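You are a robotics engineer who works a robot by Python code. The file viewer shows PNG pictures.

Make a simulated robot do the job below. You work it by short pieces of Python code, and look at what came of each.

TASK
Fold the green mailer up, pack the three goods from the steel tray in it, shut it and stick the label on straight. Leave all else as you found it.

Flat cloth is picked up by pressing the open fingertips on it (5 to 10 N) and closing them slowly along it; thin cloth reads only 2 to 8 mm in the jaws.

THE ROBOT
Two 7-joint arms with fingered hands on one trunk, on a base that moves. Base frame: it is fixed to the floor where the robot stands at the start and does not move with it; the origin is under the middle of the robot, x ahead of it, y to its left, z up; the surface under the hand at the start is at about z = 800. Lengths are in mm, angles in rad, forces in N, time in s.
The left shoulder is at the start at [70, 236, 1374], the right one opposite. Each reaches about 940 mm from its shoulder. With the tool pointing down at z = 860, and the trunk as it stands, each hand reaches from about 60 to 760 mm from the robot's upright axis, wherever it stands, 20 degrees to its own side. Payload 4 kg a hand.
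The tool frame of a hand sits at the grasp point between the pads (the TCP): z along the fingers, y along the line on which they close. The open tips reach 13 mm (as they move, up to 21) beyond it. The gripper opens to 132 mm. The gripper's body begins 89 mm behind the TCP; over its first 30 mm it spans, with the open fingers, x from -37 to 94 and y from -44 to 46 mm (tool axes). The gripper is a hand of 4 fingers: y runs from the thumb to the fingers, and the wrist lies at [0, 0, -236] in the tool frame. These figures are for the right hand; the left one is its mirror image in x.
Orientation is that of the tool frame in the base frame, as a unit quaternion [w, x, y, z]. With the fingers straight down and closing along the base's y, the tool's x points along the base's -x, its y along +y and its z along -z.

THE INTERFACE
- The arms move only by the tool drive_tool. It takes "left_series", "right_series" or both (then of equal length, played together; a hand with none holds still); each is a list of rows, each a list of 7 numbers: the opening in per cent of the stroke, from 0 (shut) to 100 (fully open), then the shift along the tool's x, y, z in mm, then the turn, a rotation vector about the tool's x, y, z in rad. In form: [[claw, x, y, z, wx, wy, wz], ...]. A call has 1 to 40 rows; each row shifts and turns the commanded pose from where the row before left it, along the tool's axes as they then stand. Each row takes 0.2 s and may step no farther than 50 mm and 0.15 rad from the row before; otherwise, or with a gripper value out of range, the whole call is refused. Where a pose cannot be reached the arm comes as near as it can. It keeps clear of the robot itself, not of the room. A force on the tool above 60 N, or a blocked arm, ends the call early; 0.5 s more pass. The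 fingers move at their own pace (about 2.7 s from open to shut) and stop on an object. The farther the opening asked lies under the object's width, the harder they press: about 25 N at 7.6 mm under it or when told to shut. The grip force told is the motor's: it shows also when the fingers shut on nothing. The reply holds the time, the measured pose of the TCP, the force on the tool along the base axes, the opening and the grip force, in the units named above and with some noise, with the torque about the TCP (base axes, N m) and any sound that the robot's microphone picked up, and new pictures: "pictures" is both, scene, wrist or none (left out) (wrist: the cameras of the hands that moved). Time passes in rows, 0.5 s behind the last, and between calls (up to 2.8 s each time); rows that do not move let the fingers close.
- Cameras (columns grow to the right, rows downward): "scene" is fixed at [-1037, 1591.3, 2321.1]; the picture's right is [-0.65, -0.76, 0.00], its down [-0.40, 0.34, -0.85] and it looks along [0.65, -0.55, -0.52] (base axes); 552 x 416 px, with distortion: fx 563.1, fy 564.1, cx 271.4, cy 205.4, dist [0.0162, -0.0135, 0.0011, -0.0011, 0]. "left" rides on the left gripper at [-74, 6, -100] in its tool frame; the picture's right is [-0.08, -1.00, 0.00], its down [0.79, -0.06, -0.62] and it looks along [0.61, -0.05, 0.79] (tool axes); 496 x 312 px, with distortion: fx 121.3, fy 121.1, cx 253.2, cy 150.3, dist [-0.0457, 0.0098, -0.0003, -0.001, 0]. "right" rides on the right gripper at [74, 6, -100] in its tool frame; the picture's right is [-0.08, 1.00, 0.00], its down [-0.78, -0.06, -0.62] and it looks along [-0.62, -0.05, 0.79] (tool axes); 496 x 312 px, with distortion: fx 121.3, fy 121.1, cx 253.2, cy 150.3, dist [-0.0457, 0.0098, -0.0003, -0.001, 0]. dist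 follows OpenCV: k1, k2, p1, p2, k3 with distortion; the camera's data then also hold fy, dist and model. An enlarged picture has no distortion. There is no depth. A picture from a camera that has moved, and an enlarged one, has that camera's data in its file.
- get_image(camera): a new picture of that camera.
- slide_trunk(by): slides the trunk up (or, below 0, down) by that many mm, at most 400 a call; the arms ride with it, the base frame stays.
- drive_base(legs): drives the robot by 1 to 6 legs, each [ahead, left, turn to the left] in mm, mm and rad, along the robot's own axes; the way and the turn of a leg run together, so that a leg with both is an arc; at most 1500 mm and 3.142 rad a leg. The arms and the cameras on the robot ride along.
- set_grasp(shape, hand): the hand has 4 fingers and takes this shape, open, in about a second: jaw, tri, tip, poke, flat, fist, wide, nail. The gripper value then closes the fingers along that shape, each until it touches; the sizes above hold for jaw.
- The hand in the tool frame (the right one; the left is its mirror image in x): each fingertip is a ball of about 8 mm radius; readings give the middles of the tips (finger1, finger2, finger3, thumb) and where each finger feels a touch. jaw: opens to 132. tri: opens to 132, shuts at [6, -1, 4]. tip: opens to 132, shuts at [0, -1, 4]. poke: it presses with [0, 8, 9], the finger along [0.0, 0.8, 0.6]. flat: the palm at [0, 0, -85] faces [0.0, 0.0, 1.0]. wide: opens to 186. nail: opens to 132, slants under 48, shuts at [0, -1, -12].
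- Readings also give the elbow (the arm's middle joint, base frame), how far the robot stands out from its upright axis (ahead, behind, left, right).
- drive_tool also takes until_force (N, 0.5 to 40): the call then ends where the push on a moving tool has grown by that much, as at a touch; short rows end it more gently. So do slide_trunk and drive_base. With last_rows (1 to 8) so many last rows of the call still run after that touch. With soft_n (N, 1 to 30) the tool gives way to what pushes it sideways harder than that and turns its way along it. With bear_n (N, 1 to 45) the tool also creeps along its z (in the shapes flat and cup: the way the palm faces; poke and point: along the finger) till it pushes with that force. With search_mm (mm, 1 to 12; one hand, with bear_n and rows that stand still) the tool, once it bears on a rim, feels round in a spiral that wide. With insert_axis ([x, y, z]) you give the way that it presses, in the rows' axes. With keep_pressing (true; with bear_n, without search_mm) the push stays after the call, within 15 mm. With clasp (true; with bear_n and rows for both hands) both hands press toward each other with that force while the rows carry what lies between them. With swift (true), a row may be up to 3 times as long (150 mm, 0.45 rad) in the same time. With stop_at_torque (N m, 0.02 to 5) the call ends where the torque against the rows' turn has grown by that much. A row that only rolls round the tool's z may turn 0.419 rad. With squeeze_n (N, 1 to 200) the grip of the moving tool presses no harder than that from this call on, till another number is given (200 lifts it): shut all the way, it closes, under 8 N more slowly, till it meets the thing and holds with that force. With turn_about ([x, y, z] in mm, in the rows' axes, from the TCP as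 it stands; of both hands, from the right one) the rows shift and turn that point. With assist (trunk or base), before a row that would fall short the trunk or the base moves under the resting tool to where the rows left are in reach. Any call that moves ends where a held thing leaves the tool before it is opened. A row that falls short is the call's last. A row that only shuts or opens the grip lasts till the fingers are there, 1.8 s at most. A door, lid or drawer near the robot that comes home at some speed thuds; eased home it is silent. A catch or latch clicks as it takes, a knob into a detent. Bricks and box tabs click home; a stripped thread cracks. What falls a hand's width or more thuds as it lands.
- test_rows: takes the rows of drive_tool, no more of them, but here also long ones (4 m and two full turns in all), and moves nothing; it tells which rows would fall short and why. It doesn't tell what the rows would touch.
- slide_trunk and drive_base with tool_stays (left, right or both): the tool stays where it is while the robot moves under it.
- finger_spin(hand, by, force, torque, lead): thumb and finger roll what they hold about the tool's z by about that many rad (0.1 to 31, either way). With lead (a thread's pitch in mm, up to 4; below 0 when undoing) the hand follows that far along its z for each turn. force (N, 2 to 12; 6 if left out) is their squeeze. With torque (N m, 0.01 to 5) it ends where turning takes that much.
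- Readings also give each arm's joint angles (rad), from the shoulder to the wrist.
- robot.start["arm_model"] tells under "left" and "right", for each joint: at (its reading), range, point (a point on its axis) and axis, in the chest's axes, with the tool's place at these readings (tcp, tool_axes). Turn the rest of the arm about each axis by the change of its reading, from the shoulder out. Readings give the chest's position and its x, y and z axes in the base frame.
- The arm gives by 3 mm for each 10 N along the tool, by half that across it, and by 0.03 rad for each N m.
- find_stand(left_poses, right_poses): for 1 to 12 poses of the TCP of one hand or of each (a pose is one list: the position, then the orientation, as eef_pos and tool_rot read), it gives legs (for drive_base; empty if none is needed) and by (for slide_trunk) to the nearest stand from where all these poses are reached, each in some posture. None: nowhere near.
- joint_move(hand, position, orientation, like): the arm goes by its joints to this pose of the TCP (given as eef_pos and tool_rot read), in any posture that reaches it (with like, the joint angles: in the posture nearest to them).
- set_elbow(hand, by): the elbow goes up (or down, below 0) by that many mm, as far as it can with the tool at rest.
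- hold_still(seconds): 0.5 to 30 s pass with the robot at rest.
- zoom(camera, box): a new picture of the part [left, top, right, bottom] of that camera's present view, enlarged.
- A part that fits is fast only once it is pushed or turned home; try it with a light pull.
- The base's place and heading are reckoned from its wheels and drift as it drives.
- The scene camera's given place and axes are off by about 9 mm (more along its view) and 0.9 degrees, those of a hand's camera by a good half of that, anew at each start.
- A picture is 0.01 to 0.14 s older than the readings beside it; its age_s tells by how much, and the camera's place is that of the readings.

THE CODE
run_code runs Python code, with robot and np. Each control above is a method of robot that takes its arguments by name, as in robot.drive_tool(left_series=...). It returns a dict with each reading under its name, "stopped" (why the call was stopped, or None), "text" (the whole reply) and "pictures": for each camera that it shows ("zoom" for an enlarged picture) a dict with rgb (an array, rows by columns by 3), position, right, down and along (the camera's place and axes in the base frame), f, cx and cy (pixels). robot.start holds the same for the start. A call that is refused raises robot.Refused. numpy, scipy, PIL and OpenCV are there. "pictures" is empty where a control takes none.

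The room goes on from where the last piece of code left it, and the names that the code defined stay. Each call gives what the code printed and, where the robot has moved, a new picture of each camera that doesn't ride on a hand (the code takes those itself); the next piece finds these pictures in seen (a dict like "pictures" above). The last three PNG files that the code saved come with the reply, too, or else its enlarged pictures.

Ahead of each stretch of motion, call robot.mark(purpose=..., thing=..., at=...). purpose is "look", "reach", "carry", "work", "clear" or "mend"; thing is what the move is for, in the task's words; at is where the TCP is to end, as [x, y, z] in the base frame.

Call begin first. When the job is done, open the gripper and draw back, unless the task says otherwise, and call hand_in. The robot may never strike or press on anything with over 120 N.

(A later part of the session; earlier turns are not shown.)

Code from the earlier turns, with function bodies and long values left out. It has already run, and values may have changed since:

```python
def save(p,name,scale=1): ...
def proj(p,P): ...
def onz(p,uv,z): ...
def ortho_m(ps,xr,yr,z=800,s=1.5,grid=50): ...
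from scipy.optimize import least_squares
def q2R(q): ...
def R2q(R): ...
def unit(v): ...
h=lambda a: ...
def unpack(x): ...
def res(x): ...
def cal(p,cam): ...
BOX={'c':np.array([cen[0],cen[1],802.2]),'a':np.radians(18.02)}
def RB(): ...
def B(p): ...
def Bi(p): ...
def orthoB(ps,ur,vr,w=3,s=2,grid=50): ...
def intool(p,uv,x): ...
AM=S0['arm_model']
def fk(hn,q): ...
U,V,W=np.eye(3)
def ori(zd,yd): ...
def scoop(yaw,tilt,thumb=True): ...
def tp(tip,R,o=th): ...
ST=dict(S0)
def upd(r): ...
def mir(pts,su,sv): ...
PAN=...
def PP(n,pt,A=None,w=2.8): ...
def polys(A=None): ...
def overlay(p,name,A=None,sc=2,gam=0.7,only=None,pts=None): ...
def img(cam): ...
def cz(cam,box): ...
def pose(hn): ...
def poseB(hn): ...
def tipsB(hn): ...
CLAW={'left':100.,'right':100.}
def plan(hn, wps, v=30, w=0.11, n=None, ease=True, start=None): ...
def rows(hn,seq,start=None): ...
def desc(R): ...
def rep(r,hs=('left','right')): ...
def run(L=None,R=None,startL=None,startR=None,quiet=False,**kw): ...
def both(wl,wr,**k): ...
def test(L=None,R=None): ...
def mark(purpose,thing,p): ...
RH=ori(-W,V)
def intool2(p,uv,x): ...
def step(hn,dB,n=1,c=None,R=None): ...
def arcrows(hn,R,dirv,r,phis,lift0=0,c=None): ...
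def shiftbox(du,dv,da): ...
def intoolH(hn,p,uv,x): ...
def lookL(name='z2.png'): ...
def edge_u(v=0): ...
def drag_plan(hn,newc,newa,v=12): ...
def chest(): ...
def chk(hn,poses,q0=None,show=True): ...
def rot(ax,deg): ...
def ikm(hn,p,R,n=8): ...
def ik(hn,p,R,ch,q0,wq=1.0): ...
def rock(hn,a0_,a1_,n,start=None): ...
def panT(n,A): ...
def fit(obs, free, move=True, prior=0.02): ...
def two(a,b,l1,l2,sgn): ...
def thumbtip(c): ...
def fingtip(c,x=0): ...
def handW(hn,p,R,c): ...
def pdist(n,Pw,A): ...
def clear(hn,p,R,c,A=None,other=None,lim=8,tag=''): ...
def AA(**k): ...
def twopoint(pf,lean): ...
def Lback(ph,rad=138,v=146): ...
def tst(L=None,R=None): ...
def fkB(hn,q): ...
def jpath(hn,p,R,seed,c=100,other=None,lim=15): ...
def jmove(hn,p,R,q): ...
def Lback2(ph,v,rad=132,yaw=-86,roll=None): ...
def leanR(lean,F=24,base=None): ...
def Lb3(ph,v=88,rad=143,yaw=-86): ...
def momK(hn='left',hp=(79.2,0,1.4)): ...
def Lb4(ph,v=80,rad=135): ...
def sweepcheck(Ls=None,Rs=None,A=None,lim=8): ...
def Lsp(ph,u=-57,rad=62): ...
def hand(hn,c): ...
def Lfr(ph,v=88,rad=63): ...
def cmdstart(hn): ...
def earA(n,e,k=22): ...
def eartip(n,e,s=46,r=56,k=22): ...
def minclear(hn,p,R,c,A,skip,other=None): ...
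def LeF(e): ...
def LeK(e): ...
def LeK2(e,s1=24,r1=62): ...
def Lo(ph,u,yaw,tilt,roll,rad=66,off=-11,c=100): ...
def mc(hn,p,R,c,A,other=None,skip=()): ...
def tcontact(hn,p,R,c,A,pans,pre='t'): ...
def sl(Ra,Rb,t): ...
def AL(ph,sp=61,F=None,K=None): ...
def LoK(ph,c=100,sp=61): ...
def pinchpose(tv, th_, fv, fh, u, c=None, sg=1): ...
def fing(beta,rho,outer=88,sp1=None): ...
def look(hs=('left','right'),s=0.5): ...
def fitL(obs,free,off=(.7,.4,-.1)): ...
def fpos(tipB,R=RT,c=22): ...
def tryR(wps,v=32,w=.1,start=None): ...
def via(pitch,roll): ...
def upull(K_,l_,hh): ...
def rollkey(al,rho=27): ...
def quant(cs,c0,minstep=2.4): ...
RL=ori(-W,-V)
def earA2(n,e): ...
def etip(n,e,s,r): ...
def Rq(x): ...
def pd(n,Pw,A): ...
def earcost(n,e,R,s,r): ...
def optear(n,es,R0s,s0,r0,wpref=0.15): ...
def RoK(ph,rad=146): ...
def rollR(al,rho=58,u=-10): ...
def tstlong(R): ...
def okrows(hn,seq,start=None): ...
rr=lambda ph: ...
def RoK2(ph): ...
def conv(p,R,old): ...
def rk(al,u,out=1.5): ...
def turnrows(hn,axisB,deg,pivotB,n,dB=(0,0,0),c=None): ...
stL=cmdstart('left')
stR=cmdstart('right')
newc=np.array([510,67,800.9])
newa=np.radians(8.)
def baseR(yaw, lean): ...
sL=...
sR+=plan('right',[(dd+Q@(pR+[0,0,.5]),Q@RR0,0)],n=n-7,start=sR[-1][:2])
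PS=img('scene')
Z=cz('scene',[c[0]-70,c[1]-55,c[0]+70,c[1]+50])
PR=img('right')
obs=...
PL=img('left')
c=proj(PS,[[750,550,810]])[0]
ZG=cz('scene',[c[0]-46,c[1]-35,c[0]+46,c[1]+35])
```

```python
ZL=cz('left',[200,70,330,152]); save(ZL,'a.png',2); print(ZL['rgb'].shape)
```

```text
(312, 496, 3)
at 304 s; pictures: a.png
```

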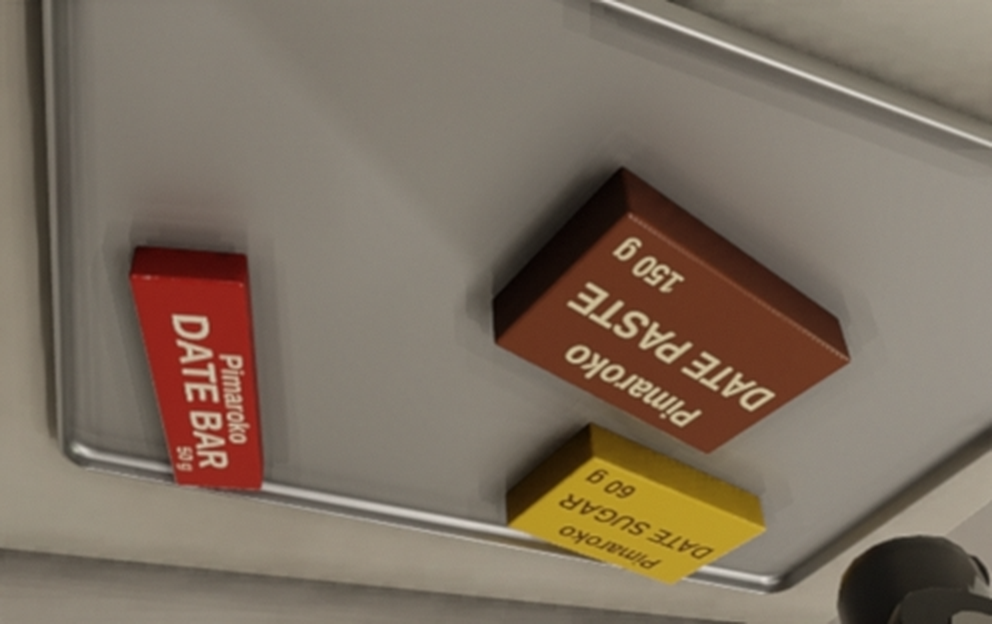

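```python
CN={'TL':(-1,1),'TR':(1,1),'BR':(1,-1),'BL':(-1,-1)}
GO={'paste':[(ZG,'TL',1,(398,506)),(ZG,'TR',1,(648,428)),(ZG,'BR',1,(707,508)),(ZG,'BL',1,(455,590)),(ZG,'BL',0,(459,627)),(ZG,'BR',0,(710,546)),
 (ZL,'BR',1,(630,214)),(ZL,'TR',1,(495,342)),(ZL,'TL',1,(709,453)),(ZL,'BL',1,(850,359)),(ZL,'BR',0,(623,167)),(ZL,'TR',0,(494,300)),(ZL,'BL',0,(838,321))],
'sugar':[(ZG,'TL',1,(159,447)),(ZG,'TR',1,(393,373)),(ZG,'BR',1,(451,444)),(ZG,'BL',1,(216,524)),(ZG,'BL',0,(221,560)),(ZG,'BR',0,(453,480)),
 (ZL,'BR',1,(596,463)),(ZL,'TR',1,(509,526)),(ZL,'TL',1,(675,584)),(ZL,'BL',1,(766,529)),(ZL,'BR',0,(589,425)),(ZL,'BL',0,(759,497))],
'bar':[(ZG,'BR',1,(640,223)),(ZG,'TR',1,(587,263)),(ZG,'TL',1,(802,348)),(ZG,'BL',1,(852,305)),(ZG,'TL',0,(802,375)),
 (ZL,'BR',1,(177,484)),(ZL,'TR',1,(263,490)),(ZL,'TL',1,(247,284)),(ZL,'BL',1,(131,276)),(ZL,'TL',0,(246,255)),(ZL,'BL',0,(136,247))]}
def gcorner(x,cn,top):
    a,b=CN[cn]; c,s=np.cos(x[2]),np.sin(x[2]); return np.array([x[0]+c*a*x[3]/2-s*b*x[4]/2,x[1]+s*a*x[3]/2+c*b*x[4]/2,x[6]+top*x[5]])
G={}
for n,x0 in [('paste',[686,584,-1.9,100,57,22,803]),('sugar',[778,633,-1.9,100,57,22,803]),('bar',[776,436,.3,100,35,17,803])]:
    for cams in ([ZG],[ZL],[ZG,ZL]):
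        def f(x):
            r=[]
            for p,cn,t,uv in GO[n]:
                if not any(p is c for c in cams): continue
                P=gcorner(x,cn,t); r+=list((proj(p,P)[0]-np.array(h(uv)))*((P-p['position'])@p['along'])/p['f'])
            return np.r_[r,(x[6]-802.5)*(10 if len(cams)==1 else .01)]
        s=least_squares(f,x0); print(n,len(cams),s.x.round(1),round(np.degrees(s.x[2]),1),np.abs(s.fun).max().round(1))
    G[n]=s.x
# tray rim corners
for uv in [(708,186),(1072,412),(352,818),(3,545)]: print(onz(ZG,h(uv),813).round())
for uv in [(62,455),(770,592)]: print(onz(ZL,h(uv),813).round())
```

```text
paste 1 [697.7 584.8  -1.8  99.2  56.2  17.4 802.5] -100.6 0.5
paste 1 [699.4 590.6  -1.8 101.2  57.7  18.4 802.5] -101.4 0.6
paste 2 [695.3 587.1  -1.8  98.8  56.7  17.3 806.6] -101.0 1.8
sugar 1 [788.7 634.6  -1.7  93.5  53.9  16.6 802.5] -98.4 0.4
sugar 1 [792.6 642.   -1.7  95.5  53.8  17.3 802.5] -97.9 0.9
sugar 2 [785.4 636.9  -1.7  93.3  52.7  17.  806.8] -98.1 2.5
bar 1 [781.8 453.7   0.3 103.7  32.8  12.9 802.5] 17.9 0.4
bar 1 [786.9 455.4   0.3 107.1  34.4  12.5 802.5] 16.8 0.8
bar 2 [780.9 454.9   0.3 104.1  33.4  12.  806.2] 17.3 2.0
[844. 417. 813.]
[631. 397. 813.]
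[600. 732. 813.]
[815. 748. 813.]
[844. 409. 813.]
[824. 743. 813.]
at 304 s; pictures: none, as the robot has not moved
```

```python
for k in ['TJ','FJ','TN','TT','TE','TA','TH','tipsJ']:
    print(k,globals()[k])
print(ST['left_fingertips'],ST['right_fingertips'],ST['chest position'],ST['chest axes'],ST['left_joint angles'],ST['right_joint angles'],ST['stands out'])
print(np.array(AM['left']['range']),np.array(AM['right']['range']))
print(PAN['lid'],PAN['tuck'],PAN['F'],PAN['dL'])
```

```text
TJ [  0.  -39.5   3.5]
FJ [ 0. 38.  5.]
TN [0.98 0.2 ]
TT [-0.2   0.98]
TE [405.91  40.57]
TA 0.20245819323134223
TH [  0.  -30.5 -12.3]
tipsJ [[ 23.   74.    5. ]
 [  0.   74.    5. ]
 [-23.   74.    5. ]
 [  0.  -75.5   4. ]]
[[-23.2, 73.8, 6.1], [-0.3, 74.9, 4.5], [23.2, 73.8, 5.3], [0.1, -75.0, 3.8]] [[22.5, 7.8, 2.9], [-0.4, 8.6, 3.4], [-23.1, 10.9, 2.9], [-0.4, -12.1, 2.0]] [88.3, 17.4, 1375.0] [[0.9931, 0.1174, -0.0032], [-0.1174, 0.9931, -0.0013], [0.0031, 0.0016, 1.0]] [1.581, 1.051, -1.965, 1.744, -0.92, -0.391, 0.805] [1.147, 0.464, -1.772, 1.712, -1.278, -0.454, 1.194] [645.0, 288.0, 602.0, 433.0]
[[-1.15  2.97]
 [-0.4   2.57]
 [-2.57  2.57]
 [ 0.03  2.51]
 [-1.47  1.47]
 [-2.01  2.01]
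 [-3.    3.  ]] [[-1.15  2.97]
 [-0.4   2.57]
 [-2.57  2.57]
 [ 0.03  2.51]
 [-1.47  1.47]
 [-2.01  2.01]
 [-3.    3.  ]]
('K', ((157.5, 0), (0, -1)), [(157.5, 112.5), (312, 112.5), (312, -112.5), (157.5, -112.5)]) ('lid', ((312, 0), (0, -1)), [(312, 108), (364, 108), (377, 102), (383, 88), (383, -88), (377, -102), (364, -108), (312, -108)]) ('base', ((-79.2, 0), (0, 1)), [(-79.2, 121), (-157, 121), (-157, -121), (-79.2, -121)]) ('lid', ((0, 112.5), (1, 0)), [(160, 112.5), (162, 125), (175, 148), (198, 167), (226, 181), (280, 181), (305, 112.5)])
at 304 s; pictures: none, as the robot has not moved
```

```python
cp,cR=chest(); q0=np.array(ST['left_joint angles'])
def graspR(yaw,pitch,roll=0): # base frame; thumb left, closing axis across yaw
    return rot(W,yaw)@rot(U,roll)@rot(V,-pitch)@ori(-W,-V)
for dz in (-100,-150,-200,-250,-300):
    print('dz',dz)
    for n,yaw,cases in [('paste',-11,[(0,0),(5,0)]),('bar',17.4,[(0,0),(4,0),(8,0)]),('sugar',-8,[(12,3),(16,3),(20,0),(20,3),(25,0)])]:
        for pt,ro in cases:
            q,e,el=ik('left',np.r_[G[n][:2],819],graspR(yaw,pt,ro),(cp+[0,0,dz],cR),q0); print('  ',n,pt,ro,round(e,1),q,el.round())
```

```text
dz -100
   paste 0 0 9.3 [ 1.4   0.4  -2.55  0.29 -0.87  0.87  0.02] [ 427.  412. 1193.]
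   paste 5 0 0.1 [ 1.43  0.48 -2.4   0.41 -0.87  0.73 -0.03] [ 418.  436. 1209.]
   bar 0 0 29.0 [ 1.42  0.18 -2.55  0.3  -0.85  0.82  0.74] [ 454.  343. 1196.]
   bar 4 0 14.8 [ 1.41  0.18 -2.55  0.29 -0.82  0.79  0.76] [ 454.  342. 1193.]
   bar 8 0 0.8 [ 1.4   0.18 -2.55  0.29 -0.78  0.75  0.79] [ 453.  342. 1192.]
   sugar 12 3 41.3 [ 1.34  0.43 -2.55  0.19 -0.48  0.8   0.29] [ 417.  421. 1174.]
   sugar 16 3 30.5 [ 1.32  0.44 -2.55  0.18 -0.39  0.8   0.34] [ 412.  425. 1169.]
   sugar 20 0 25.8 [ 1.29  0.47 -2.55  0.17 -0.25  0.84  0.44] [ 405.  435. 1164.]
   sugar 20 3 20.6 [ 1.3   0.46 -2.55  0.17 -0.29  0.8   0.4 ] [ 407.  430. 1164.]
   sugar 25 0 15.5 [ 1.27  0.5  -2.55  0.17 -0.11  0.82  0.52] [ 397.  442. 1158.]
dz -150
   paste 0 0 4.3 [ 1.5   0.41 -2.55  0.33 -1.    0.88 -0.07] [ 432.  417. 1175.]
   paste 5 0 0.0 [ 1.53  0.54 -2.26  0.49 -1.06  0.61 -0.17] [ 414.  450. 1194.]
   bar 0 0 22.9 [ 1.51  0.19 -2.55  0.33 -0.95  0.85  0.68] [ 460.  345. 1177.]
   bar 4 0 8.2 [ 1.5   0.18 -2.55  0.32 -0.92  0.82  0.7 ] [ 459.  344. 1174.]
   bar 8 0 0.1 [ 1.52  0.24 -2.38  0.42 -0.96  0.63  0.64] [ 457.  359. 1186.]
   sugar 12 3 33.3 [ 1.43  0.43 -2.55  0.21 -0.6   0.84  0.2 ] [ 424.  424. 1153.]
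   sugar 16 3 21.5 [ 1.41  0.45 -2.55  0.19 -0.51  0.85  0.26] [ 420.  428. 1147.]
   sugar 20 0 15.7 [ 1.38  0.48 -2.55  0.17 -0.36  0.9   0.35] [ 413.  436. 1140.]
   sugar 20 3 10.5 [ 1.39  0.46 -2.55  0.18 -0.41  0.86  0.31] [ 415.  432. 1141.]
   sugar 25 0 3.6 [ 1.36  0.5  -2.55  0.17 -0.21  0.89  0.45] [ 405.  444. 1133.]
dz -200
   paste 0 0 2.4 [ 1.6   0.42 -2.55  0.37 -1.11  0.88 -0.15] [ 434.  420. 1157.]
   paste 5 0 0.0 [ 1.64  0.58 -2.23  0.57 -1.16  0.57 -0.2 ] [ 408.  462. 1178.]
   bar 0 0 20.0 [ 1.59  0.19 -2.55  0.37 -1.05  0.87  0.62] [ 462.  347. 1158.]
   bar 4 0 5.0 [ 1.59  0.19 -2.55  0.36 -1.02  0.85  0.64] [ 462.  346. 1155.]
   bar 8 0 0.1 [ 1.61  0.28 -2.28  0.48 -1.1   0.56  0.56] [ 455.  370. 1169.]
   sugar 12 3 28.9 [ 1.52  0.44 -2.55  0.24 -0.71  0.86  0.12] [ 428.  426. 1133.]
   sugar 16 3 16.5 [ 1.5   0.45 -2.55  0.22 -0.63  0.88  0.17] [ 425.  430. 1127.]
   sugar 20 0 9.6 [ 1.48  0.48 -2.55  0.19 -0.5   0.95  0.26] [ 419.  438. 1119.]
   sugar 20 3 4.6 [ 1.48  0.47 -2.55  0.2  -0.54  0.9   0.22] [ 422.  434. 1121.]
   sugar 25 0 0.1 [ 1.52  0.55 -2.46  0.32 -0.47  0.84  0.23] [ 409.  457. 1134.]
dz -250
   paste 0 0 3.5 [ 1.69  0.43 -2.55  0.4  -1.23  0.88 -0.23] [ 433.  423. 1139.]
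   paste 5 0 0.0 [ 1.76  0.59 -2.29  0.62 -1.22  0.6  -0.2 ] [ 403.  465. 1160.]
   bar 0 0 20.0 [ 1.68  0.2  -2.55  0.4  -1.14  0.89  0.57] [ 462.  349. 1138.]
   bar 4 0 4.8 [ 1.68  0.19 -2.55  0.39 -1.11  0.87  0.59] [ 462.  348. 1136.]
   bar 8 0 0.0 [ 1.71  0.3  -2.29  0.53 -1.17  0.58  0.54] [ 452.  376. 1152.]
   sugar 12 3 27.9 [ 1.61  0.44 -2.55  0.27 -0.83  0.87  0.04] [ 430.  428. 1113.]
   sugar 16 3 15.1 [ 1.6   0.46 -2.55  0.25 -0.75  0.9   0.08] [ 427.  432. 1109.]
   sugar 20 0 7.7 [ 1.58  0.48 -2.55  0.22 -0.63  0.97  0.16] [ 422.  440. 1101.]
   sugar 20 3 2.5 [ 1.58  0.47 -2.55  0.23 -0.67  0.92  0.13] [ 424.  436. 1104.]
   sugar 25 0 0.1 [ 1.63  0.57 -2.4   0.37 -0.66  0.82  0.08] [ 408.  462. 1119.]
dz -300
   paste 0 0 7.3 [ 1.79  0.43 -2.55  0.42 -1.33  0.88 -0.29] [ 429.  424. 1118.]
   paste 5 0 0.0 [ 1.86  0.57 -2.39  0.64 -1.26  0.69 -0.2 ] [ 402.  460. 1140.]
   bar 0 0 22.9 [ 1.77  0.2  -2.55  0.43 -1.22  0.9   0.51] [ 459.  350. 1118.]
   bar 4 0 7.5 [ 1.77  0.2  -2.55  0.42 -1.19  0.89  0.53] [ 460.  349. 1117.]
   bar 8 0 0.0 [ 1.81  0.28 -2.37  0.56 -1.2   0.67  0.55] [ 449.  373. 1133.]
   sugar 12 3 30.1 [ 1.71  0.45 -2.55  0.3  -0.93  0.88 -0.03] [ 429.  429. 1094.]
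   sugar 16 3 17.0 [ 1.7   0.46 -2.55  0.28 -0.86  0.9   0.01] [ 427.  433. 1090.]
   sugar 20 0 9.3 [ 1.68  0.49 -2.55  0.26 -0.76  0.97  0.07] [ 422.  441. 1084.]
   sugar 20 3 4.0 [ 1.68  0.47 -2.55  0.26 -0.79  0.93  0.05] [ 424.  437. 1085.]
   sugar 25 0 0.1 [ 1.72  0.57 -2.43  0.39 -0.75  0.85  0.04] [ 407.  462. 1098.]
at 304 s; pictures: none, as the robot has not moved
```

```python
def chk2(hn,poses,dz=0,q0=None,show=True):
    cp,cR=chest(); q=np.array(ST[hn+'_joint angles']) if q0 is None else q0
    for s_ in poses:
        p,R=s_[:2]; q,e,el=ik(hn,B(p),RB()@R,(cp+[0,0,dz],cR),q)
        if show: print('  ',np.round(p),round(e,1),q,'elbow',Bi(el).round(),'wrist',(p-236*R[:,2]).round())
    return q
def flappose(hn,A,r=108,a=46,tau=15,back=0):
    sg=1 if hn=='left' else -1; n='dL' if sg>0 else 'dR'; Rm,t=panT(n,A)
    er=Rm[:,0]; ea=sg*Rm[:,1]; nin=Rm[:,2]
    z=-(er*np.cos(np.radians(tau))+ea*np.sin(np.radians(tau))); R=ori(z,nin)
    return PP(n,(157.5+r,sg*(112.5+a)),A,w=1.4)-back*z+R[:,1]*1.0,R
Rw=rot(W,25)@rot(V,-12)@RH; pw=np.array([-25,-205,125.])
qw=chk2('right',[(np.array([-12,-119,125.]),RH),(pw,Rw)])
for dz in (-70,-140,-200): qw=chk2('right',[(pw,Rw)],dz,qw)
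for hn,k,f0 in (('right','dR',0),('left','dL',40)):
    P_=[flappose(hn,AA(**{k:f0}),back=60)]+[flappose(hn,AA(**{k:f})) for f in np.linspace(f0,96,4)]+[flappose(hn,AA(**{k:96,'lid':l})) for l in (25,42,58)]
    print(hn); chk2(hn,P_,0,qw if hn=='right' else None)
print(Bi(chest()[0]))
```

```text
[ -12. -119.  125.] 0.0 [ 1.56  0.48 -2.03  1.96 -1.14 -0.17  1.36] elbow [ -61. -369.  558.] wrist [ -12. -119.  361.]
   [ -25. -205.  125.] 0.0 [ 1.39  0.94 -1.89  2.17 -1.06 -0.47  0.61] elbow [-168. -488.  525.] wrist [ -69. -226.  356.]
   [ -25. -205.  125.] 0.0 [ 1.65  0.94 -1.95  2.3  -1.15 -0.32  0.77] elbow [-166. -491.  511.] wrist [ -69. -226.  356.]
   [ -25. -205.  125.] 0.0 [ 1.94  0.94 -2.02  2.38 -1.18 -0.12  0.88] elbow [-175. -489.  503.] wrist [ -69. -226.  356.]
   [ -25. -205.  125.] 0.0 [ 2.16  0.93 -2.04  2.42 -1.2   0.07  0.93] elbow [-194. -487.  490.] wrist [ -69. -226.  356.]
right
   [  81. -174.  245.] 0.0 [ 1.79  0.77 -1.97  1.86 -1.05  0.2  -0.56] elbow [-124. -451.  623.] wrist [  73. -235.  473.]
   [  83. -158.  187.] 0.0 [ 1.61  0.73 -1.9   1.78 -1.04  0.09 -0.6 ] elbow [-109. -440.  575.] wrist [  75. -220.  415.]
   [  58. -151.  186.] 0.0 [ 1.55  0.8  -1.83  1.99 -1.04 -0.17  0.04] elbow [-127. -458.  561.] wrist [  18. -203.  413.]
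   [  42. -132.  186.] 0.0 [ 1.6   0.69 -1.91  2.11 -1.09 -0.37  0.81] elbow [-101. -430.  572.] wrist [ -21. -159.  412.]
   [  38. -107.  186.] 0.0 [ 1.73  0.42 -2.07  2.09 -1.14 -0.37  1.65] elbow [ -54. -351.  613.] wrist [ -31. -100.  411.]
   [   9. -107.  167.] 0.0 [ 1.69  0.25 -2.25  2.27 -1.22 -0.87  2.05] elbow [ -34. -298.  595.] wrist [-123. -100.  362.]
   [ -13. -107.  140.] 32.2 [ 1.6  -0.11 -2.55  2.2  -1.45 -1.15  2.68] elbow [ -24. -182.  557.] wrist [-196. -100.  289.]
   [ -26. -107.  110.] 0.0 [ 1.07  0.35 -2.29  2.05 -0.97 -1.98  1.69] elbow [ -96. -328.  396.] wrist [-243. -100.  202.]
left
   [ 41. 159. 244.] 0.0 [ 1.77  0.88 -1.92  2.26 -1.11 -0.2   0.53] elbow [-73. 490. 612.] wrist [ -6. 206. 470.]
   [ 53. 147. 186.] 0.0 [ 1.57  0.84 -1.88  2.14 -1.06 -0.32  0.43] elbow [-59. 477. 565.] wrist [  6. 194. 413.]
   [ 44. 136. 186.] 0.0 [ 1.62  0.73 -1.94  2.19 -1.11 -0.41  0.91] elbow [-38. 447. 575.] wrist [-16. 167. 412.]
   [ 39. 122. 186.] 0.0 [ 1.7   0.56 -2.05  2.19 -1.14 -0.43  1.43] elbow [-12. 396. 601.] wrist [-29. 135. 411.]
   [ 38. 107. 186.] 0.0 [ 1.78  0.37 -2.13  2.15 -1.15 -0.36  1.9 ] elbow [  4. 336. 628.] wrist [-31. 100. 411.]
   [  9. 107. 167.] 0.0 [ 1.78  0.01 -2.36  2.28 -1.27 -0.75  2.5 ] elbow [ 10. 214. 624.] wrist [-123.  100.  362.]
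   [-13. 107. 140.] 43.2 [ 1.69 -0.37 -2.55  2.2  -1.45 -0.79  2.98] elbow [-27.  94. 588.] wrist [-196.  100.  289.]
   [-26. 107. 110.] 125.5 [ 1.65 -0.38 -2.55  2.08 -1.45 -0.78  2.94] elbow [-29.  90. 574.] wrist [-243.  100.  202.]
[-416.47   32.07  574.1 ]
at 304 s; pictures: none, as the robot has not moved
```

```python
def sideR(hn,tilt,yaw,fw=0):
    # thumb at the back, fingers toward the robot; tool tilted inward; yaw turns the thumb pad inward
    sg=1 if hn=='left' else -1
    return rot(W,sg*yaw)@rot(V,-fw)@ori([0,-sg*np.sin(np.radians(tilt)),-np.cos(np.radians(tilt))],-U)
def flaptouch(hn,A,R,c,r,a,gap=0):
    sg=1 if hn=='left' else -1; n='dL' if sg>0 else 'dR'
    tip=PP(n,(157.5+r,sg*(112.5+a)),A,w=-9-gap); return tip-R@thumbtip(c),R,c
Rw=rot(W,-35)@sideR('right',20,0); pw=np.array([5,-230,120.])
qw=chk2('right',[(np.array([-12,-119,125.]),RH),(pw,Rw)])
for dz in (-100,-200): qw=chk2('right',[(pw,Rw)],dz,qw)
for hn,k,f0,a in (('right','dR',0,55),('left','dL',40,42)):
    P_=[];As=[]
    for f,l,yw in [(f0,8,0),((f0+98)/2,10,10),(98,14,20),(98,30,20),(98,45,20),(98,56,20)]:
        A=AA(**{k:f,'lid':l}); P_.append(flaptouch(hn,A,sideR(hn,35,yw),60,100,a)); As.append(A)
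    print(hn); chk2(hn,P_,0,qw if hn=='right' else None)
    for s_,A in zip(P_,As): clear(hn,*s_,A,lim=12)
```

```text
[ -12. -119.  125.] 0.0 [ 1.56  0.48 -2.03  1.96 -1.14 -0.17  1.36] elbow [ -61. -369.  558.] wrist [ -12. -119.  361.]
   [   5. -230.  120.] 0.0 [ 1.25  1.12 -1.74  2.04 -0.86 -0.25 -0.27] elbow [-227. -521.  513.] wrist [ -41. -296.  342.]
   [   5. -230.  120.] 0.0 [ 1.5   1.18 -1.7   2.2  -1.07 -0.12 -0.08] elbow [-236. -530.  460.] wrist [ -41. -296.  342.]
   [   5. -230.  120.] 0.0 [ 1.92  1.18 -1.84  2.28 -1.18  0.12  0.08] elbow [-244. -530.  422.] wrist [ -41. -296.  342.]
right
   [  45. -170.  183.] 0.0 [ 1.39  1.   -1.73  1.82 -0.88  0.29 -0.82] elbow [-183. -500.  530.] wrist [  45. -305.  376.]
   [  -3. -150.  180.] 0.0 [ 1.19  1.12 -1.57  2.07 -0.84  0.05 -0.63] elbow [-228. -520.  508.] wrist [ -26. -283.  373.]
   [ -29. -100.  174.] 0.0 [ 1.02  1.07 -1.46  2.23 -0.8  -0.25 -0.41] elbow [-228. -512.  477.] wrist [ -75. -228.  367.]
   [ -51. -100.  151.] 0.0 [ 0.87  1.09 -1.4   2.24 -0.77 -0.3  -0.49] elbow [-248. -514.  458.] wrist [ -98. -228.  344.]
   [ -66. -100.  125.] 0.0 [ 0.73  1.09 -1.34  2.22 -0.72 -0.34 -0.58] elbow [-264. -512.  439.] wrist [-112. -228.  318.]
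   [ -72. -100.  104.] 0.0 [ 0.63  1.07 -1.29  2.19 -0.69 -0.36 -0.66] elbow [-275. -509.  424.] wrist [-118. -228.  297.]
 right [  45. -170.  183.] dR/ttip:-0.5 dR/t1:-0.4 dR/t0:0.0
 right [  -3. -150.  180.] dR/ttip:-0.5 dR/t0:2.9 dR/t1:8.4
 right [ -29. -100.  174.] dR/ttip:-0.5 dR/t0:3.8 dR/t1:11.0
 right [ -51. -100.  151.] dR/ttip:-0.5 dR/t0:3.5 dR/t1:10.2
 right [ -66. -100.  125.] dR/ttip:-0.5 dR/t0:3.3 dR/t1:9.5
 right [ -72. -100.  104.] tuck/box:9.2 oR/ttip:12.0 sR/ttip:9.6 iR/ttip:10.8 dR/ttip:-0.5 dR/t0:3.1 dR/t1:9.0
left
   [ 16. 153. 182.] 0.0 [ 1.28  1.15 -1.68  2.08 -0.8   0.08 -0.64] elbow [-146.  551.  522.] wrist [ 16. 289. 375.]
   [ -4. 131. 180.] 0.0 [ 1.09  1.16 -1.51  2.22 -0.78 -0.15 -0.46] elbow [-160.  554.  498.] wrist [-27. 264. 373.]
   [-16. 102. 175.] 0.0 [ 0.94  1.1  -1.41  2.3  -0.78 -0.39 -0.28] elbow [-157.  543.  469.] wrist [-62. 229. 369.]
   [-39. 102. 156.] 0.0 [ 0.78  1.11 -1.34  2.32 -0.74 -0.45 -0.36] elbow [-175.  546.  450.] wrist [-86. 229. 349.]
   [-56. 102. 133.] 0.0 [ 0.64  1.1  -1.28  2.31 -0.68 -0.5  -0.46] elbow [-193.  547.  432.] wrist [-102.  229.  326.]
   [-64. 102. 114.] 0.0 [ 0.52  1.09 -1.23  2.28 -0.64 -0.52 -0.55] elbow [-206.  545.  417.] wrist [-110.  229.  307.]
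 left [ 16. 153. 182.] dL/ttip:-0.5 dL/t0:2.8 dL/t1:8.1
 left [ -4. 131. 180.] dL/ttip:-0.5 dL/t0:3.7 dL/t1:10.7
 left [-16. 102. 175.] dL/ttip:-0.5 dL/t0:3.8 dL/t1:11.0
 left [-39. 102. 156.] dL/ttip:-0.5 dL/t0:3.5 dL/t1:10.2
 left [-56. 102. 133.] dL/ttip:-0.5 dL/t0:3.3 dL/t1:9.5
 left [-64. 102. 114.] tuck/box:11.3 dL/ttip:-0.5 dL/t0:3.1 dL/t1:9.0
at 304 s; pictures: none, as the robot has not moved
```

```python
print([onz(PS,h(a),0).round() for a in [(1030,672),(870,590)]])
pR,RR=poseB('right'); print(pR,desc(RR))
seq=[(pR+[0,0,1],RR,22)]+plan('right',[(pR+[0,0,50],RR,22),(np.array([-14,-135,122.]),sl(RR,Rw,.15),30),(pw,Rw,60)],v=32,w=.12,start=(pR+[0,0,1],RR))
cs=quant([max(22,s_[2]) for s_ in seq],22); seq=[(a,b,c) for (a,b,_),c in zip(seq,cs)]
print(len(seq),okrows('right',seq),tst(R=seq)); sweepcheck(Rs=seq,lim=6)
```

```text
[array([-147., -966.,    0.]), array([ 355., -905.,    0.])]
[ -13.28 -119.47   28.2 ] z[ 0.   -0.05 -1.  ] y[ 0.04  1.   -0.05]
16 (np.float64(28.7), np.float64(0.112)) every row is in reach
at 304 s; pictures: scene
```

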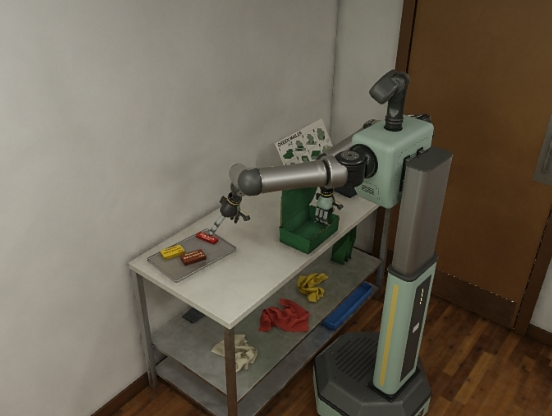

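```python
mark('clear','green mailer',pw)
r=run(R=seq)
robot.mark(purpose='reach',thing='date bar in the steel tray',at=[768,451,818])
r=upd(robot.slide_trunk(by=-200,tool_stays='both')); rep(r); print(ST['chest position'],ST['left_elbow'],ST['right_elbow'])
Z=cz('scene',[239,165,379,270]); overlay(Z,'a.png')
```

```text
t 308.4 stopped None
  left [205.4 366.6 165. ] z[ 0.4   0.06 -0.91] y[ 0.11 -0.99 -0.02] F [-0.4 -0.1  0.4] T [-0.01 -0.01  0.03] open 131.1 q [ 1.57  1.05 -1.97  1.74 -0.91 -0.39  0.8 ]
  right [   3.3 -232.6  115.5] z[ 0.19  0.28 -0.94] y[-0.82  0.57  0.  ] F [-0.3 -0.   0.2] T [-0.01 -0.04 -0.04] open 78.7 q [ 1.48  1.09 -2.06  2.06 -0.73 -0.23 -0.23]
   right joints allow a turn about the tool's z of : [3.316, -2.793]
t 312.0 stopped None
  left [204.3 367.2 166. ] z[ 0.4   0.06 -0.91] y[ 0.11 -0.99 -0.02] F [-0.1  0.3  0.1] T [ 0.01  0.01 -0.03] open 131.1 q [ 1.96  1.08 -1.82  1.84 -1.39 -0.15  0.92]
  right [   4.5 -233.   117.9] z[ 0.19  0.27 -0.94] y[-0.82  0.58 -0.  ] F [ 0.9  0.6 -0.4] T [ 0.01 -0.   -0.02] open 78.7 q [ 1.95  1.19 -1.86  2.29 -1.18  0.12  0.08]
[88.1, 16.2, 1173.7] [268.4, 569.5, 1239.6] [365.6, -499.4, 1223.5]
at 312 s; pictures: scene, a.png
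```

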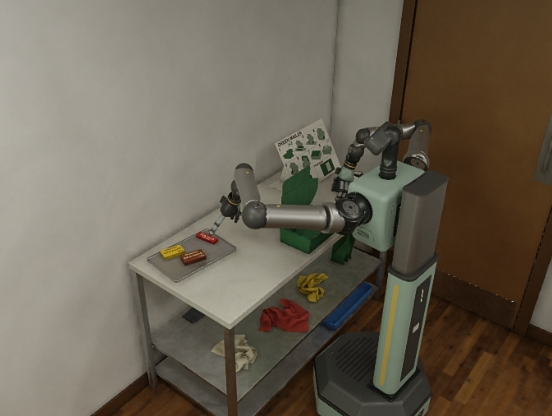

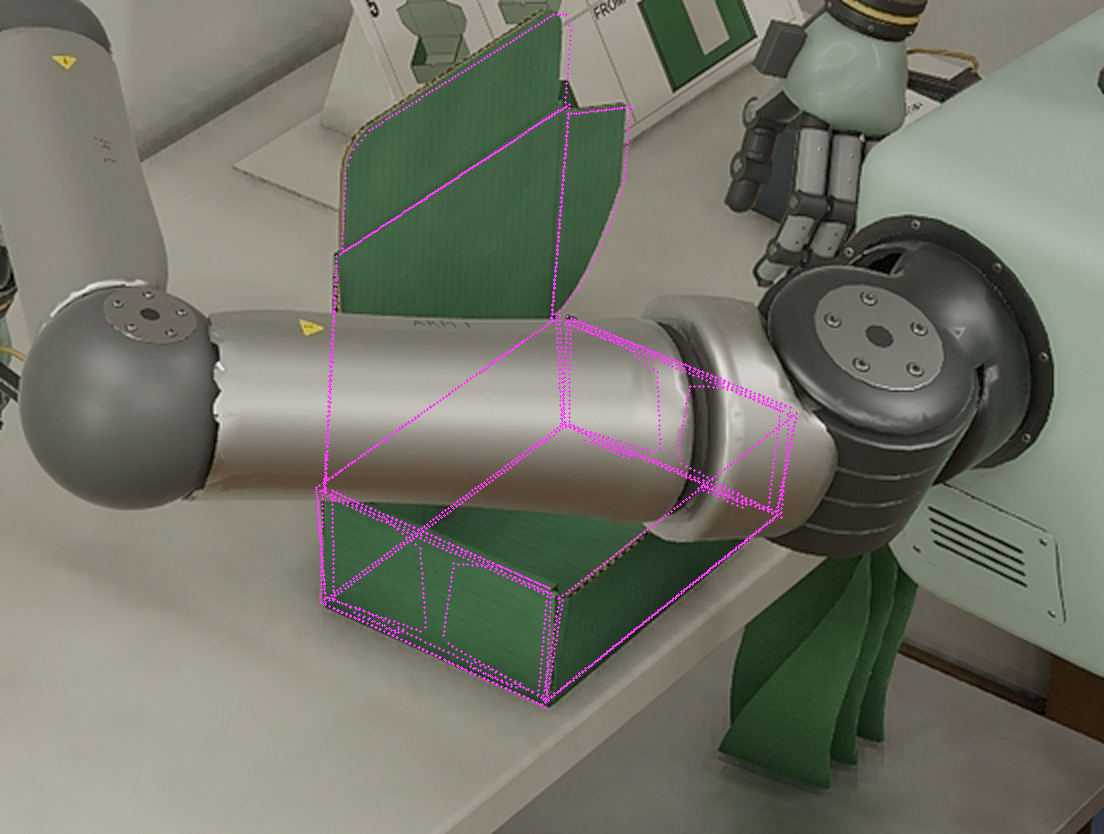

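```python
def gB(n,along=0,across=0,z=818): # point on a good, box frame
    x=G[n]; c,s=np.cos(x[2]),np.sin(x[2]); return Bi([x[0]+c*along-s*across,x[1]+s*along+c*across,z])
Rb=RB().T@graspR(17.3,5)
pb=gB('bar',-10,2,858)
seq=plan('left',[(pb+[-35,0,40],sl(poseB('left')[1],Rb,.7),55),(pb,Rb,40)],v=30)
cs=quant([s_[2] for s_ in seq],100); seq=[(a,b,c) for (a,b,_),c in zip(seq,cs)]
print(len(seq),okrows('left',seq),tst(L=seq+[(gB('bar',-10,2,816),Rb,40)]))
mark('reach','date bar',gB('bar',-10,2,818))
r=run(L=seq); PL=img('left'); save(PL,'a.png',2)
c=proj(PL,B(gB('bar',-10,0,810)))[0]; ZL2=cz('left',[c[0]-80,c[1]-60,c[0]+80,c[1]+41]); save(ZL2,'b.png',2)
print(ST['left_fingertips'])
```

```text
11 (np.float64(23.1), np.float64(0.044)) every row is in reach
t 315.3 stopped None
  left [339.9 323.3  56.4] z[ 0.09  0.01 -1.  ] y[ 0.1  -0.99  0.  ] F [-0.5 -0.4  0.4] T [-0.   -0.02 -0.02] open 51.5 q [ 1.67  0.27 -2.27  0.45 -1.24  0.6   0.47]
  right [   3.5 -234.5  116.7] z[ 0.19  0.28 -0.94] y[-0.82  0.57  0.  ] F [ 0.2 -0.2 -0.9] T [-0.   -0.02 -0.01] open 78.7 q [ 1.94  1.2  -1.87  2.29 -1.18  0.11  0.08]
   left joints allow a turn about the tool's z of : [3.665, -2.618]
[[-23.1, 34.5, 5.0], [-0.2, 33.1, 5.3], [23.4, 34.0, 5.2], [0.0, -35.0, 4.9]]
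at 315 s; pictures: scene, a.png, b.png
```

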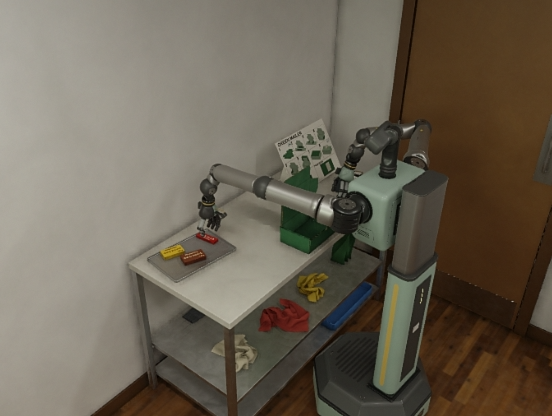

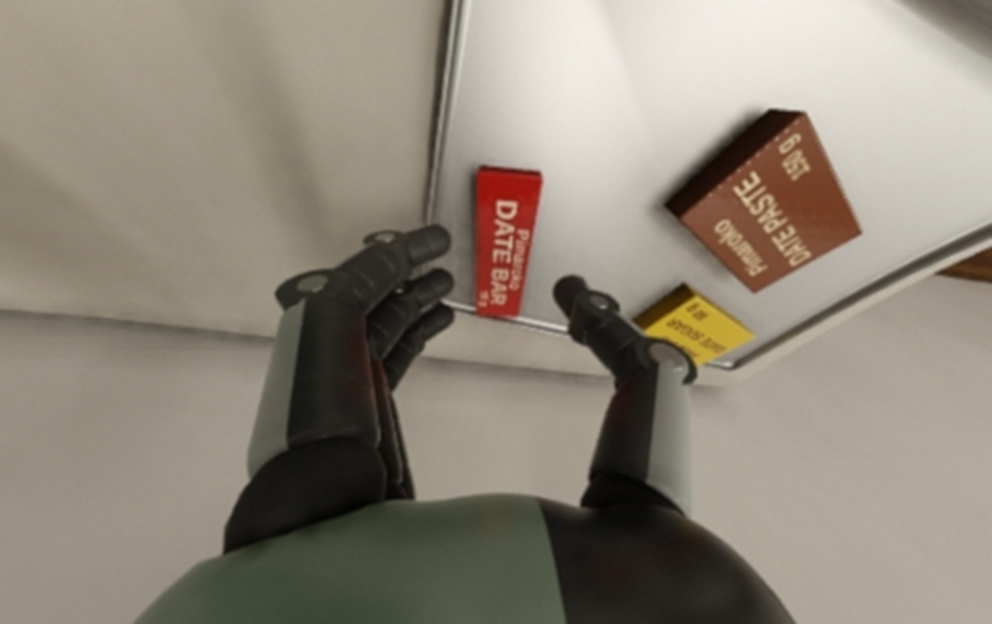

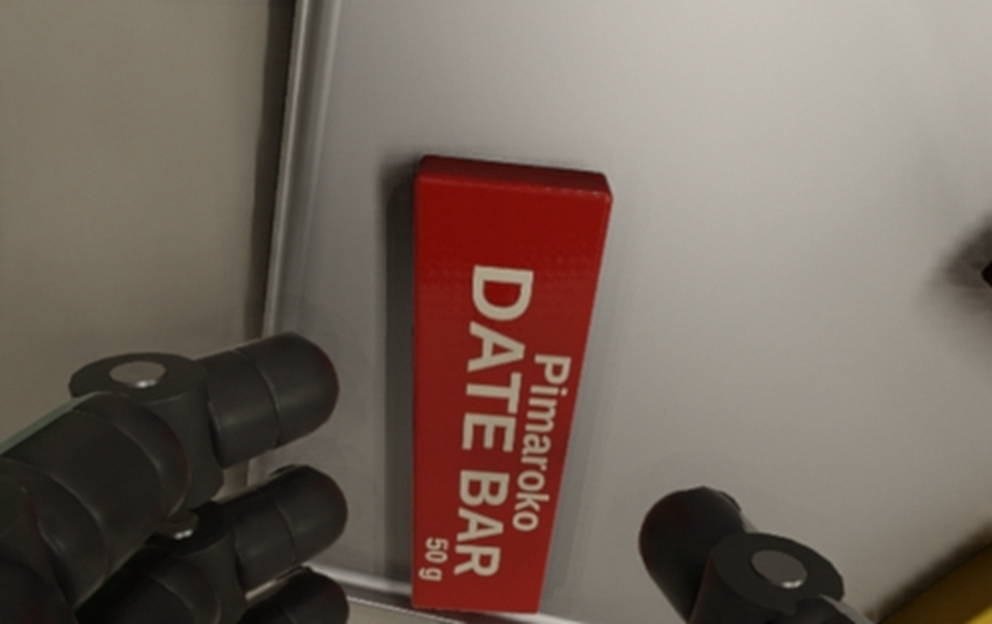

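```python
GO['bar']+=[(ZL2,'BL',1,(415,176)),(ZL2,'TL',1,(611,196)),(ZL2,'TR',1,(540,613)),(ZL2,'BR',1,(412,608)),(ZL2,'BL',0,(424,155)),(ZL2,'TL',0,(606,173))]
GO['paste']+=[(PL,'BR',1,(805,113)),(PL,'BL',1,(861,231)),(PL,'TL',1,(754,293)),(PL,'TR',1,(682,221)),(PL,'TR',0,(666,206)),(PL,'BR',0,(770,110))]
def gfit(n,cams,z0=None):
    def f(x):
        r=[]
        for p,cn,t,uv in GO[n]:
            if not any(p is c for c in cams): continue
            P=gcorner(x,cn,t); r+=list((proj(p,P)[0]-np.array(h(uv)))*((P-p['position'])@p['along'])/p['f'])
        return np.r_[r,(x[6]-(z0 or 803))*(10 if z0 else .01)]
    s=least_squares(f,G[n]); print(n,len(cams),s.x.round(1),round(np.degrees(s.x[2]),1),np.abs(s.fun).max().round(1)); return s.x
gfit('bar',[ZL,ZL2]); gfit('bar',[ZG,ZL2]); gfit('paste',[ZL,PL]); gfit('paste',[ZG,PL]); xb=gfit('bar',[ZL2],804)
pL,RL_=pose('left')
for uv in [(297,0),(272,270),(250,470)]: print('rim',((onz(ZL2,h(uv),813)-pL)@RL_).round(1))
for uv in [(338,0),(305,270)]: print('foot',((onz(ZL2,h(uv),804)-pL)@RL_).round(1))
for cn in CN: print(cn,((gcorner(xb,cn,1)-pL)@RL_).round(1))
```

```text
bar 2 [782.8 454.7   0.3 105.9  33.9  12.4 806.2] 17.0 1.0
bar 2 [782.5 454.3   0.3 105.3  33.7  13.  803.6] 17.4 2.6
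paste 2 [696.1 587.4  -1.8  98.5  56.9  18.  807. ] -101.3 1.3
paste 2 [695.3 587.3  -1.8  98.1  57.2  17.6 806. ] -100.9 2.1
bar 1 [783.5 454.7   0.3 106.8  34.3  13.9 804. ] 17.2 0.4
rim [-67.5  36.7  38.5]
rim [-25.7  46.1  42.3]
rim [22.4 57.7 46.6]
foot [-67.9  32.   47.5]
foot [-23.4  42.   51.5]
TL [-45.1 -16.   35.5]
TR [ 61.3 -15.7  45. ]
BR [61.2 18.6 45. ]
BL [-45.2  18.2  35.5]
at 315 s; pictures: none, as the robot has not moved
```

```python
G['bar']=np.array([783,454.7,np.radians(17.2),106,34,13,805])
Rb=RB().T@graspR(17.2,3.5)
seq=plan('left',[(gB('bar',-12,0,826),Rb,36)],n=4,ease=False); seq=[(a,b,36) for a,b,_ in seq]
seq+=[(gB('bar',-12,0,z_),Rb,36) for z_ in (823,821,819,817,815)]
print(tst(L=seq))
r=run(L=seq,until_force=2.5); print(pose('left')[0],ST['left_fingertips'],r.get('left_touch'))
PL=img('left'); save(PL,'a.png',2)
```

```text
every row is in reach
t 317.9 stopped stopped in row 8 (left hand): the force on the tool changed by as much as was asked; the commanded pose now lies on the row's line, as far along as the tool got
  left [336.7 323.3  19.3] z[ 0.06  0.01 -1.  ] y[ 0.1 -1.  -0. ] F [-0.7 -0.3 -0.5] T [-0.01  0.03  0.03] open 48.5 q [ 1.59  0.2  -2.44  0.35 -1.13  0.78  0.53]
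  right [   3.6 -234.7  116.4] z[ 0.19  0.28 -0.94] y[-0.82  0.57  0.  ] F [ 0.4 -0.4  0.4] T [-0.    0.03  0.04] open 78.7 q [ 1.94  1.2  -1.87  2.29 -1.18  0.11  0.08]
   left joints allow a turn about the tool's z of : [3.665, -2.443]
   stopped in row 8 (left hand) : the force on the tool changed by as much as was asked; the commanded pose now lies on the row's line, as far along as the tool got
[769.  451.9 820.2] [[-23.0, 32.3, 4.3], [-0.6, 31.4, 4.9], [22.8, 31.8, 4.9], [-0.1, -33.7, 3.0]] None
at 318 s; pictures: scene, a.png
```

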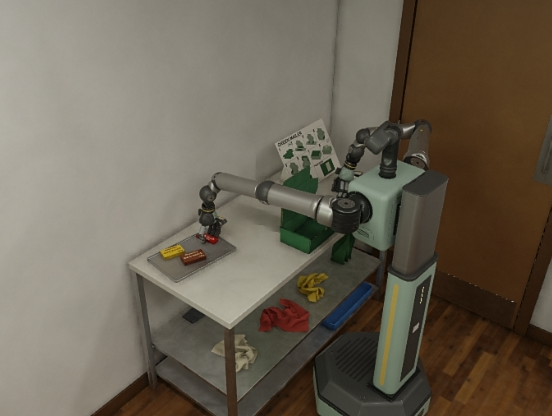

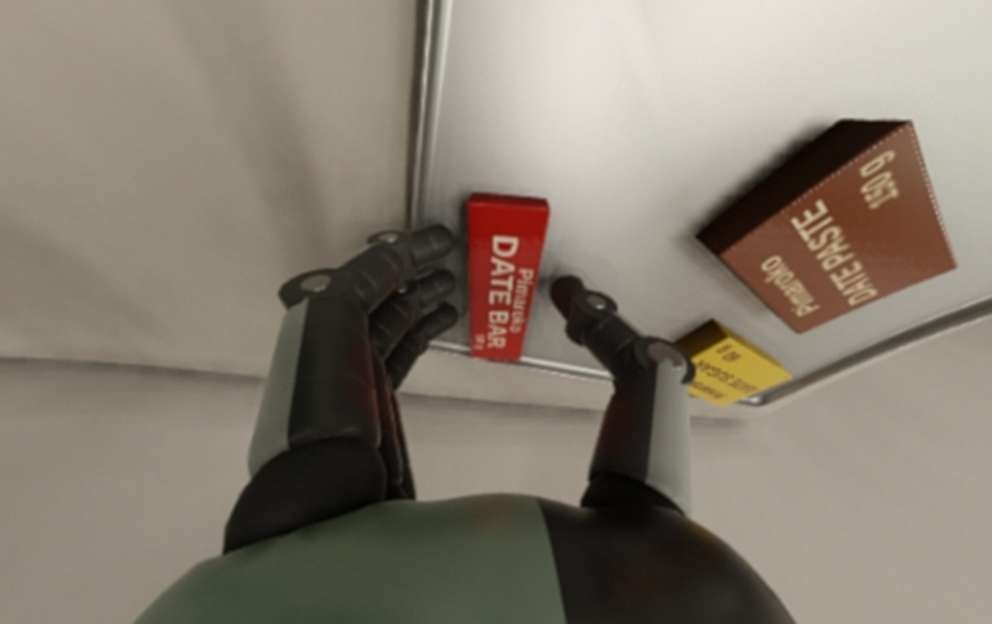

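```python
r=upd(robot.drive_tool(left_series=[[15,0,0,0,0,0,0]]*1+[[15,0,0,0,0,0,0]]*2,squeeze_n=12)); CLAW['left']=15; rep(r,['left']); print(ST['left_grip_force'],ST['left_fingertips'],r.get('left_touch'))
for v_,ro in ((-50,0),(-54,0),(-54,-5),(-58,-7)):
    for c_ in (25,33): clear('left',np.array([-12,v_,17.5]),rot(U,ro)@rot(V,-3.5)@RL,c_,lim=10,tag=(v_,ro,c_))
for c_ in (74,82): clear('left',np.array([-30,36,18]),rot(V,-3.5)@RL,c_,lim=10,tag=c_)
print(desc(RL))
```

```text
t 319.2 stopped None
  left [336.9 323.4  19. ] z[ 0.06  0.01 -1.  ] y[ 0.1 -1.  -0. ] F [-0.8  0.1 -0.5] T [-0.01  0.   -0.01] open 31.0 q [ 1.59  0.2  -2.44  0.35 -1.13  0.78  0.53]
   left_mean force : [-0.05, 0.07, 0.4]
   left_touch : [[-22.4, 17.3, 5.1], [0.0, 17.3, 5.2], [23.1, 16.4, 5.0], [-0.6, -17.5, 3.1]]
   right_mean force : [-0.07, -0.08, 0.09]
   left joints allow a turn about the tool's z of : [3.665, -2.443]
11.9 [[-22.9, 22.7, 5.5], [-0.2, 23.3, 4.3], [22.8, 22.7, 5.0], [0.9, -23.6, 2.8]] [[-22.4, 17.3, 5.1], [0.0, 17.3, 5.2], [23.1, 16.4, 5.0], [-0.6, -17.5, 3.1]]
(-50, 0, 25) left [-12. -50.  18.] base/ftip:-0.2 base/ttip:1.5 base/f0:6.9 base/t0:8.9 iR/f2:9.1 table/ftip:2.6 table/ttip:4.3 table/f0:9.7
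(-50, 0, 33) left [-12. -50.  18.] base/ftip:-0.2 base/ttip:1.5 base/f0:7.1 base/t0:9.1 iR/f2:7.0 table/ftip:2.6 table/ttip:4.3 table/f0:9.9
(-54, 0, 25) left [-12. -54.  18.] base/ftip:-0.2 base/ttip:1.5 base/f0:6.9 base/t0:8.9 eFR/f2:8.6 eKR/f2:8.9 sR/f2:9.3 iR/f2:5.1 iR/f1:9.5 table/ftip:2.6 table/ttip:4.3 table/f0:9.7
(-54, 0, 33) left [-12. -54.  18.] base/ftip:-0.2 base/ttip:1.5 base/f0:7.1 base/t0:9.1 eFR/f2:6.5 eKR/f2:7.0 oR/f2:9.0 sR/f2:7.0 iR/f2:3.0 iR/f1:6.7 table/ftip:2.6 table/ttip:4.3 table/f0:9.9
(-54, -5, 25) left [-12. -54.  18.] base/ttip:-0.7 base/ftip:2.0 base/t0:6.4 base/f0:9.4 iR/f2:9.4 table/ttip:2.1 table/ftip:4.8 table/t0:9.2
(-54, -5, 33) left [-12. -54.  18.] base/ttip:-1.2 base/ftip:2.4 base/t0:6.1 sR/f2:9.9 iR/f2:7.5 table/ttip:1.6 table/ftip:5.2 table/t0:8.9
(-58, -7, 25) left [-12. -58.  18.] base/ttip:-1.6 base/ftip:2.8 base/t0:5.3 sR/f2:9.7 iR/f2:7.3 table/ttip:1.2 table/ftip:5.6 table/t0:8.1
(-58, -7, 33) left [-12. -58.  18.] base/ttip:-2.3 base/ftip:3.5 base/t0:4.9 eFR/f2:8.9 sR/f2:7.6 iR/f2:5.4 iR/f1:7.7 table/ttip:0.5 table/ftip:6.3 table/t0:7.7
74 left [-30  36  18] base/ftip:0.3 base/ttip:2.0 base/f0:8.5 base/t0:9.9 table/ftip:3.1 table/ttip:4.8
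82 left [-30  36  18] base/ftip:0.3 base/ttip:2.0 base/f0:8.5 base/t0:9.9 iL/ttip:7.0 iL/t1:7.2 iL/t0:7.6 table/ftip:3.1 table/ttip:4.8
z[-0. -0. -1.] y[ 0. -1.  0.]
at 319 s; pictures: scene
```

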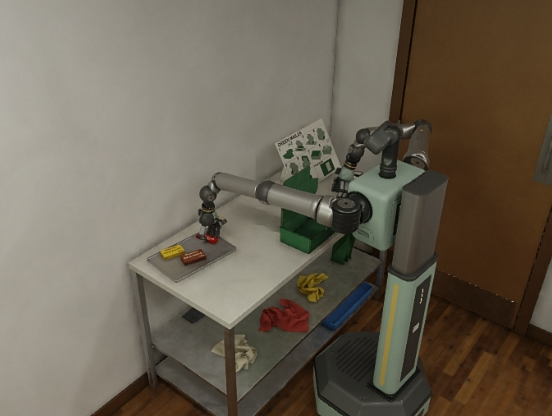

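```python
p0,R0_=poseB('left')
Rpl=rot(U,-4)@rot(V,-3.5)@RL
wps=[(p0+[-4,0,22],R0_,15),(np.array([270,310,95.]),sl(R0_,Rpl,.2),15),(np.array([60,265,135.]),sl(R0_,Rpl,.6),15),(np.array([-45,140,135.]),Rpl,15),(np.array([-35,-10,125.]),Rpl,15),(np.array([-16,-53,95.]),Rpl,15)]
seq=plan('left',wps,v=38)
dn=[(np.array([-16,-54,z_]),Rpl,15) for z_ in (60,20)]
print(len(seq),okrows('left',seq),tst(L=seq+dn)); sweepcheck(Ls=seq,lim=20); chk2('left',seq[::3]+dn)
```

```text
23 (np.float64(37.5), np.float64(0.01)) every row is in reach
0 left [336. 323.  30.] table/ftip:15.2 table/ttip:17.0
12 left [ -2. 220. 135.] dL/f2:15.2 dL/f1:18.4
   [336. 323.  30.] 0.1 [ 1.64  0.23 -2.48  0.44 -1.08  0.78  0.6 ] elbow [ 16. 290. 374.] wrist [322. 321. 266.]
   [275. 311.  93.] 0.0 [ 1.9   0.54 -2.21  1.1  -1.22  0.43  0.72] elbow [-19. 389. 458.] wrist [261. 312. 329.]
   [180. 295. 120.] 0.0 [ 2.09  0.76 -2.2   1.64 -1.23  0.31  0.97] elbow [-71. 459. 493.] wrist [166. 299. 356.]
   [ 81. 273. 134.] 0.0 [ 2.23  0.91 -2.2   2.06 -1.25  0.26  1.2 ] elbow [-115.  501.  504.] wrist [ 67. 281. 370.]
   [ -2. 220. 135.] 0.0 [ 2.25  0.9  -2.12  2.37 -1.22  0.23  1.51] elbow [-117.  497.  513.] wrist [-16. 233. 370.]
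   [-45. 132. 135.] 0.0 [ 2.2   0.65 -1.99  2.45 -1.13  0.22  1.86] elbow [-71. 424. 539.] wrist [-59. 148. 370.]
   [-40.  30. 130.] 0.0 [ 2.14  0.32 -1.93  2.26 -1.06  0.23  2.01] elbow [-35. 315. 550.] wrist [-54.  46. 365.]
   [-20. -46. 101.] 0.0 [ 2.05  0.09 -1.94  2.01 -1.04  0.22  2.  ] elbow [-18. 237. 527.] wrist [-34. -30. 336.]
   [-16 -54  60] 0.0 [ 1.94  0.06 -1.96  1.96 -1.05  0.13  1.97] elbow [ -4. 224. 491.] wrist [-30. -38. 295.]
   [-16 -54  20] 0.0 [ 1.83  0.05 -1.98  1.92 -1.06  0.03  1.93] elbow [  6. 220. 454.] wrist [-30. -38. 255.]
at 319 s; pictures: scene
```

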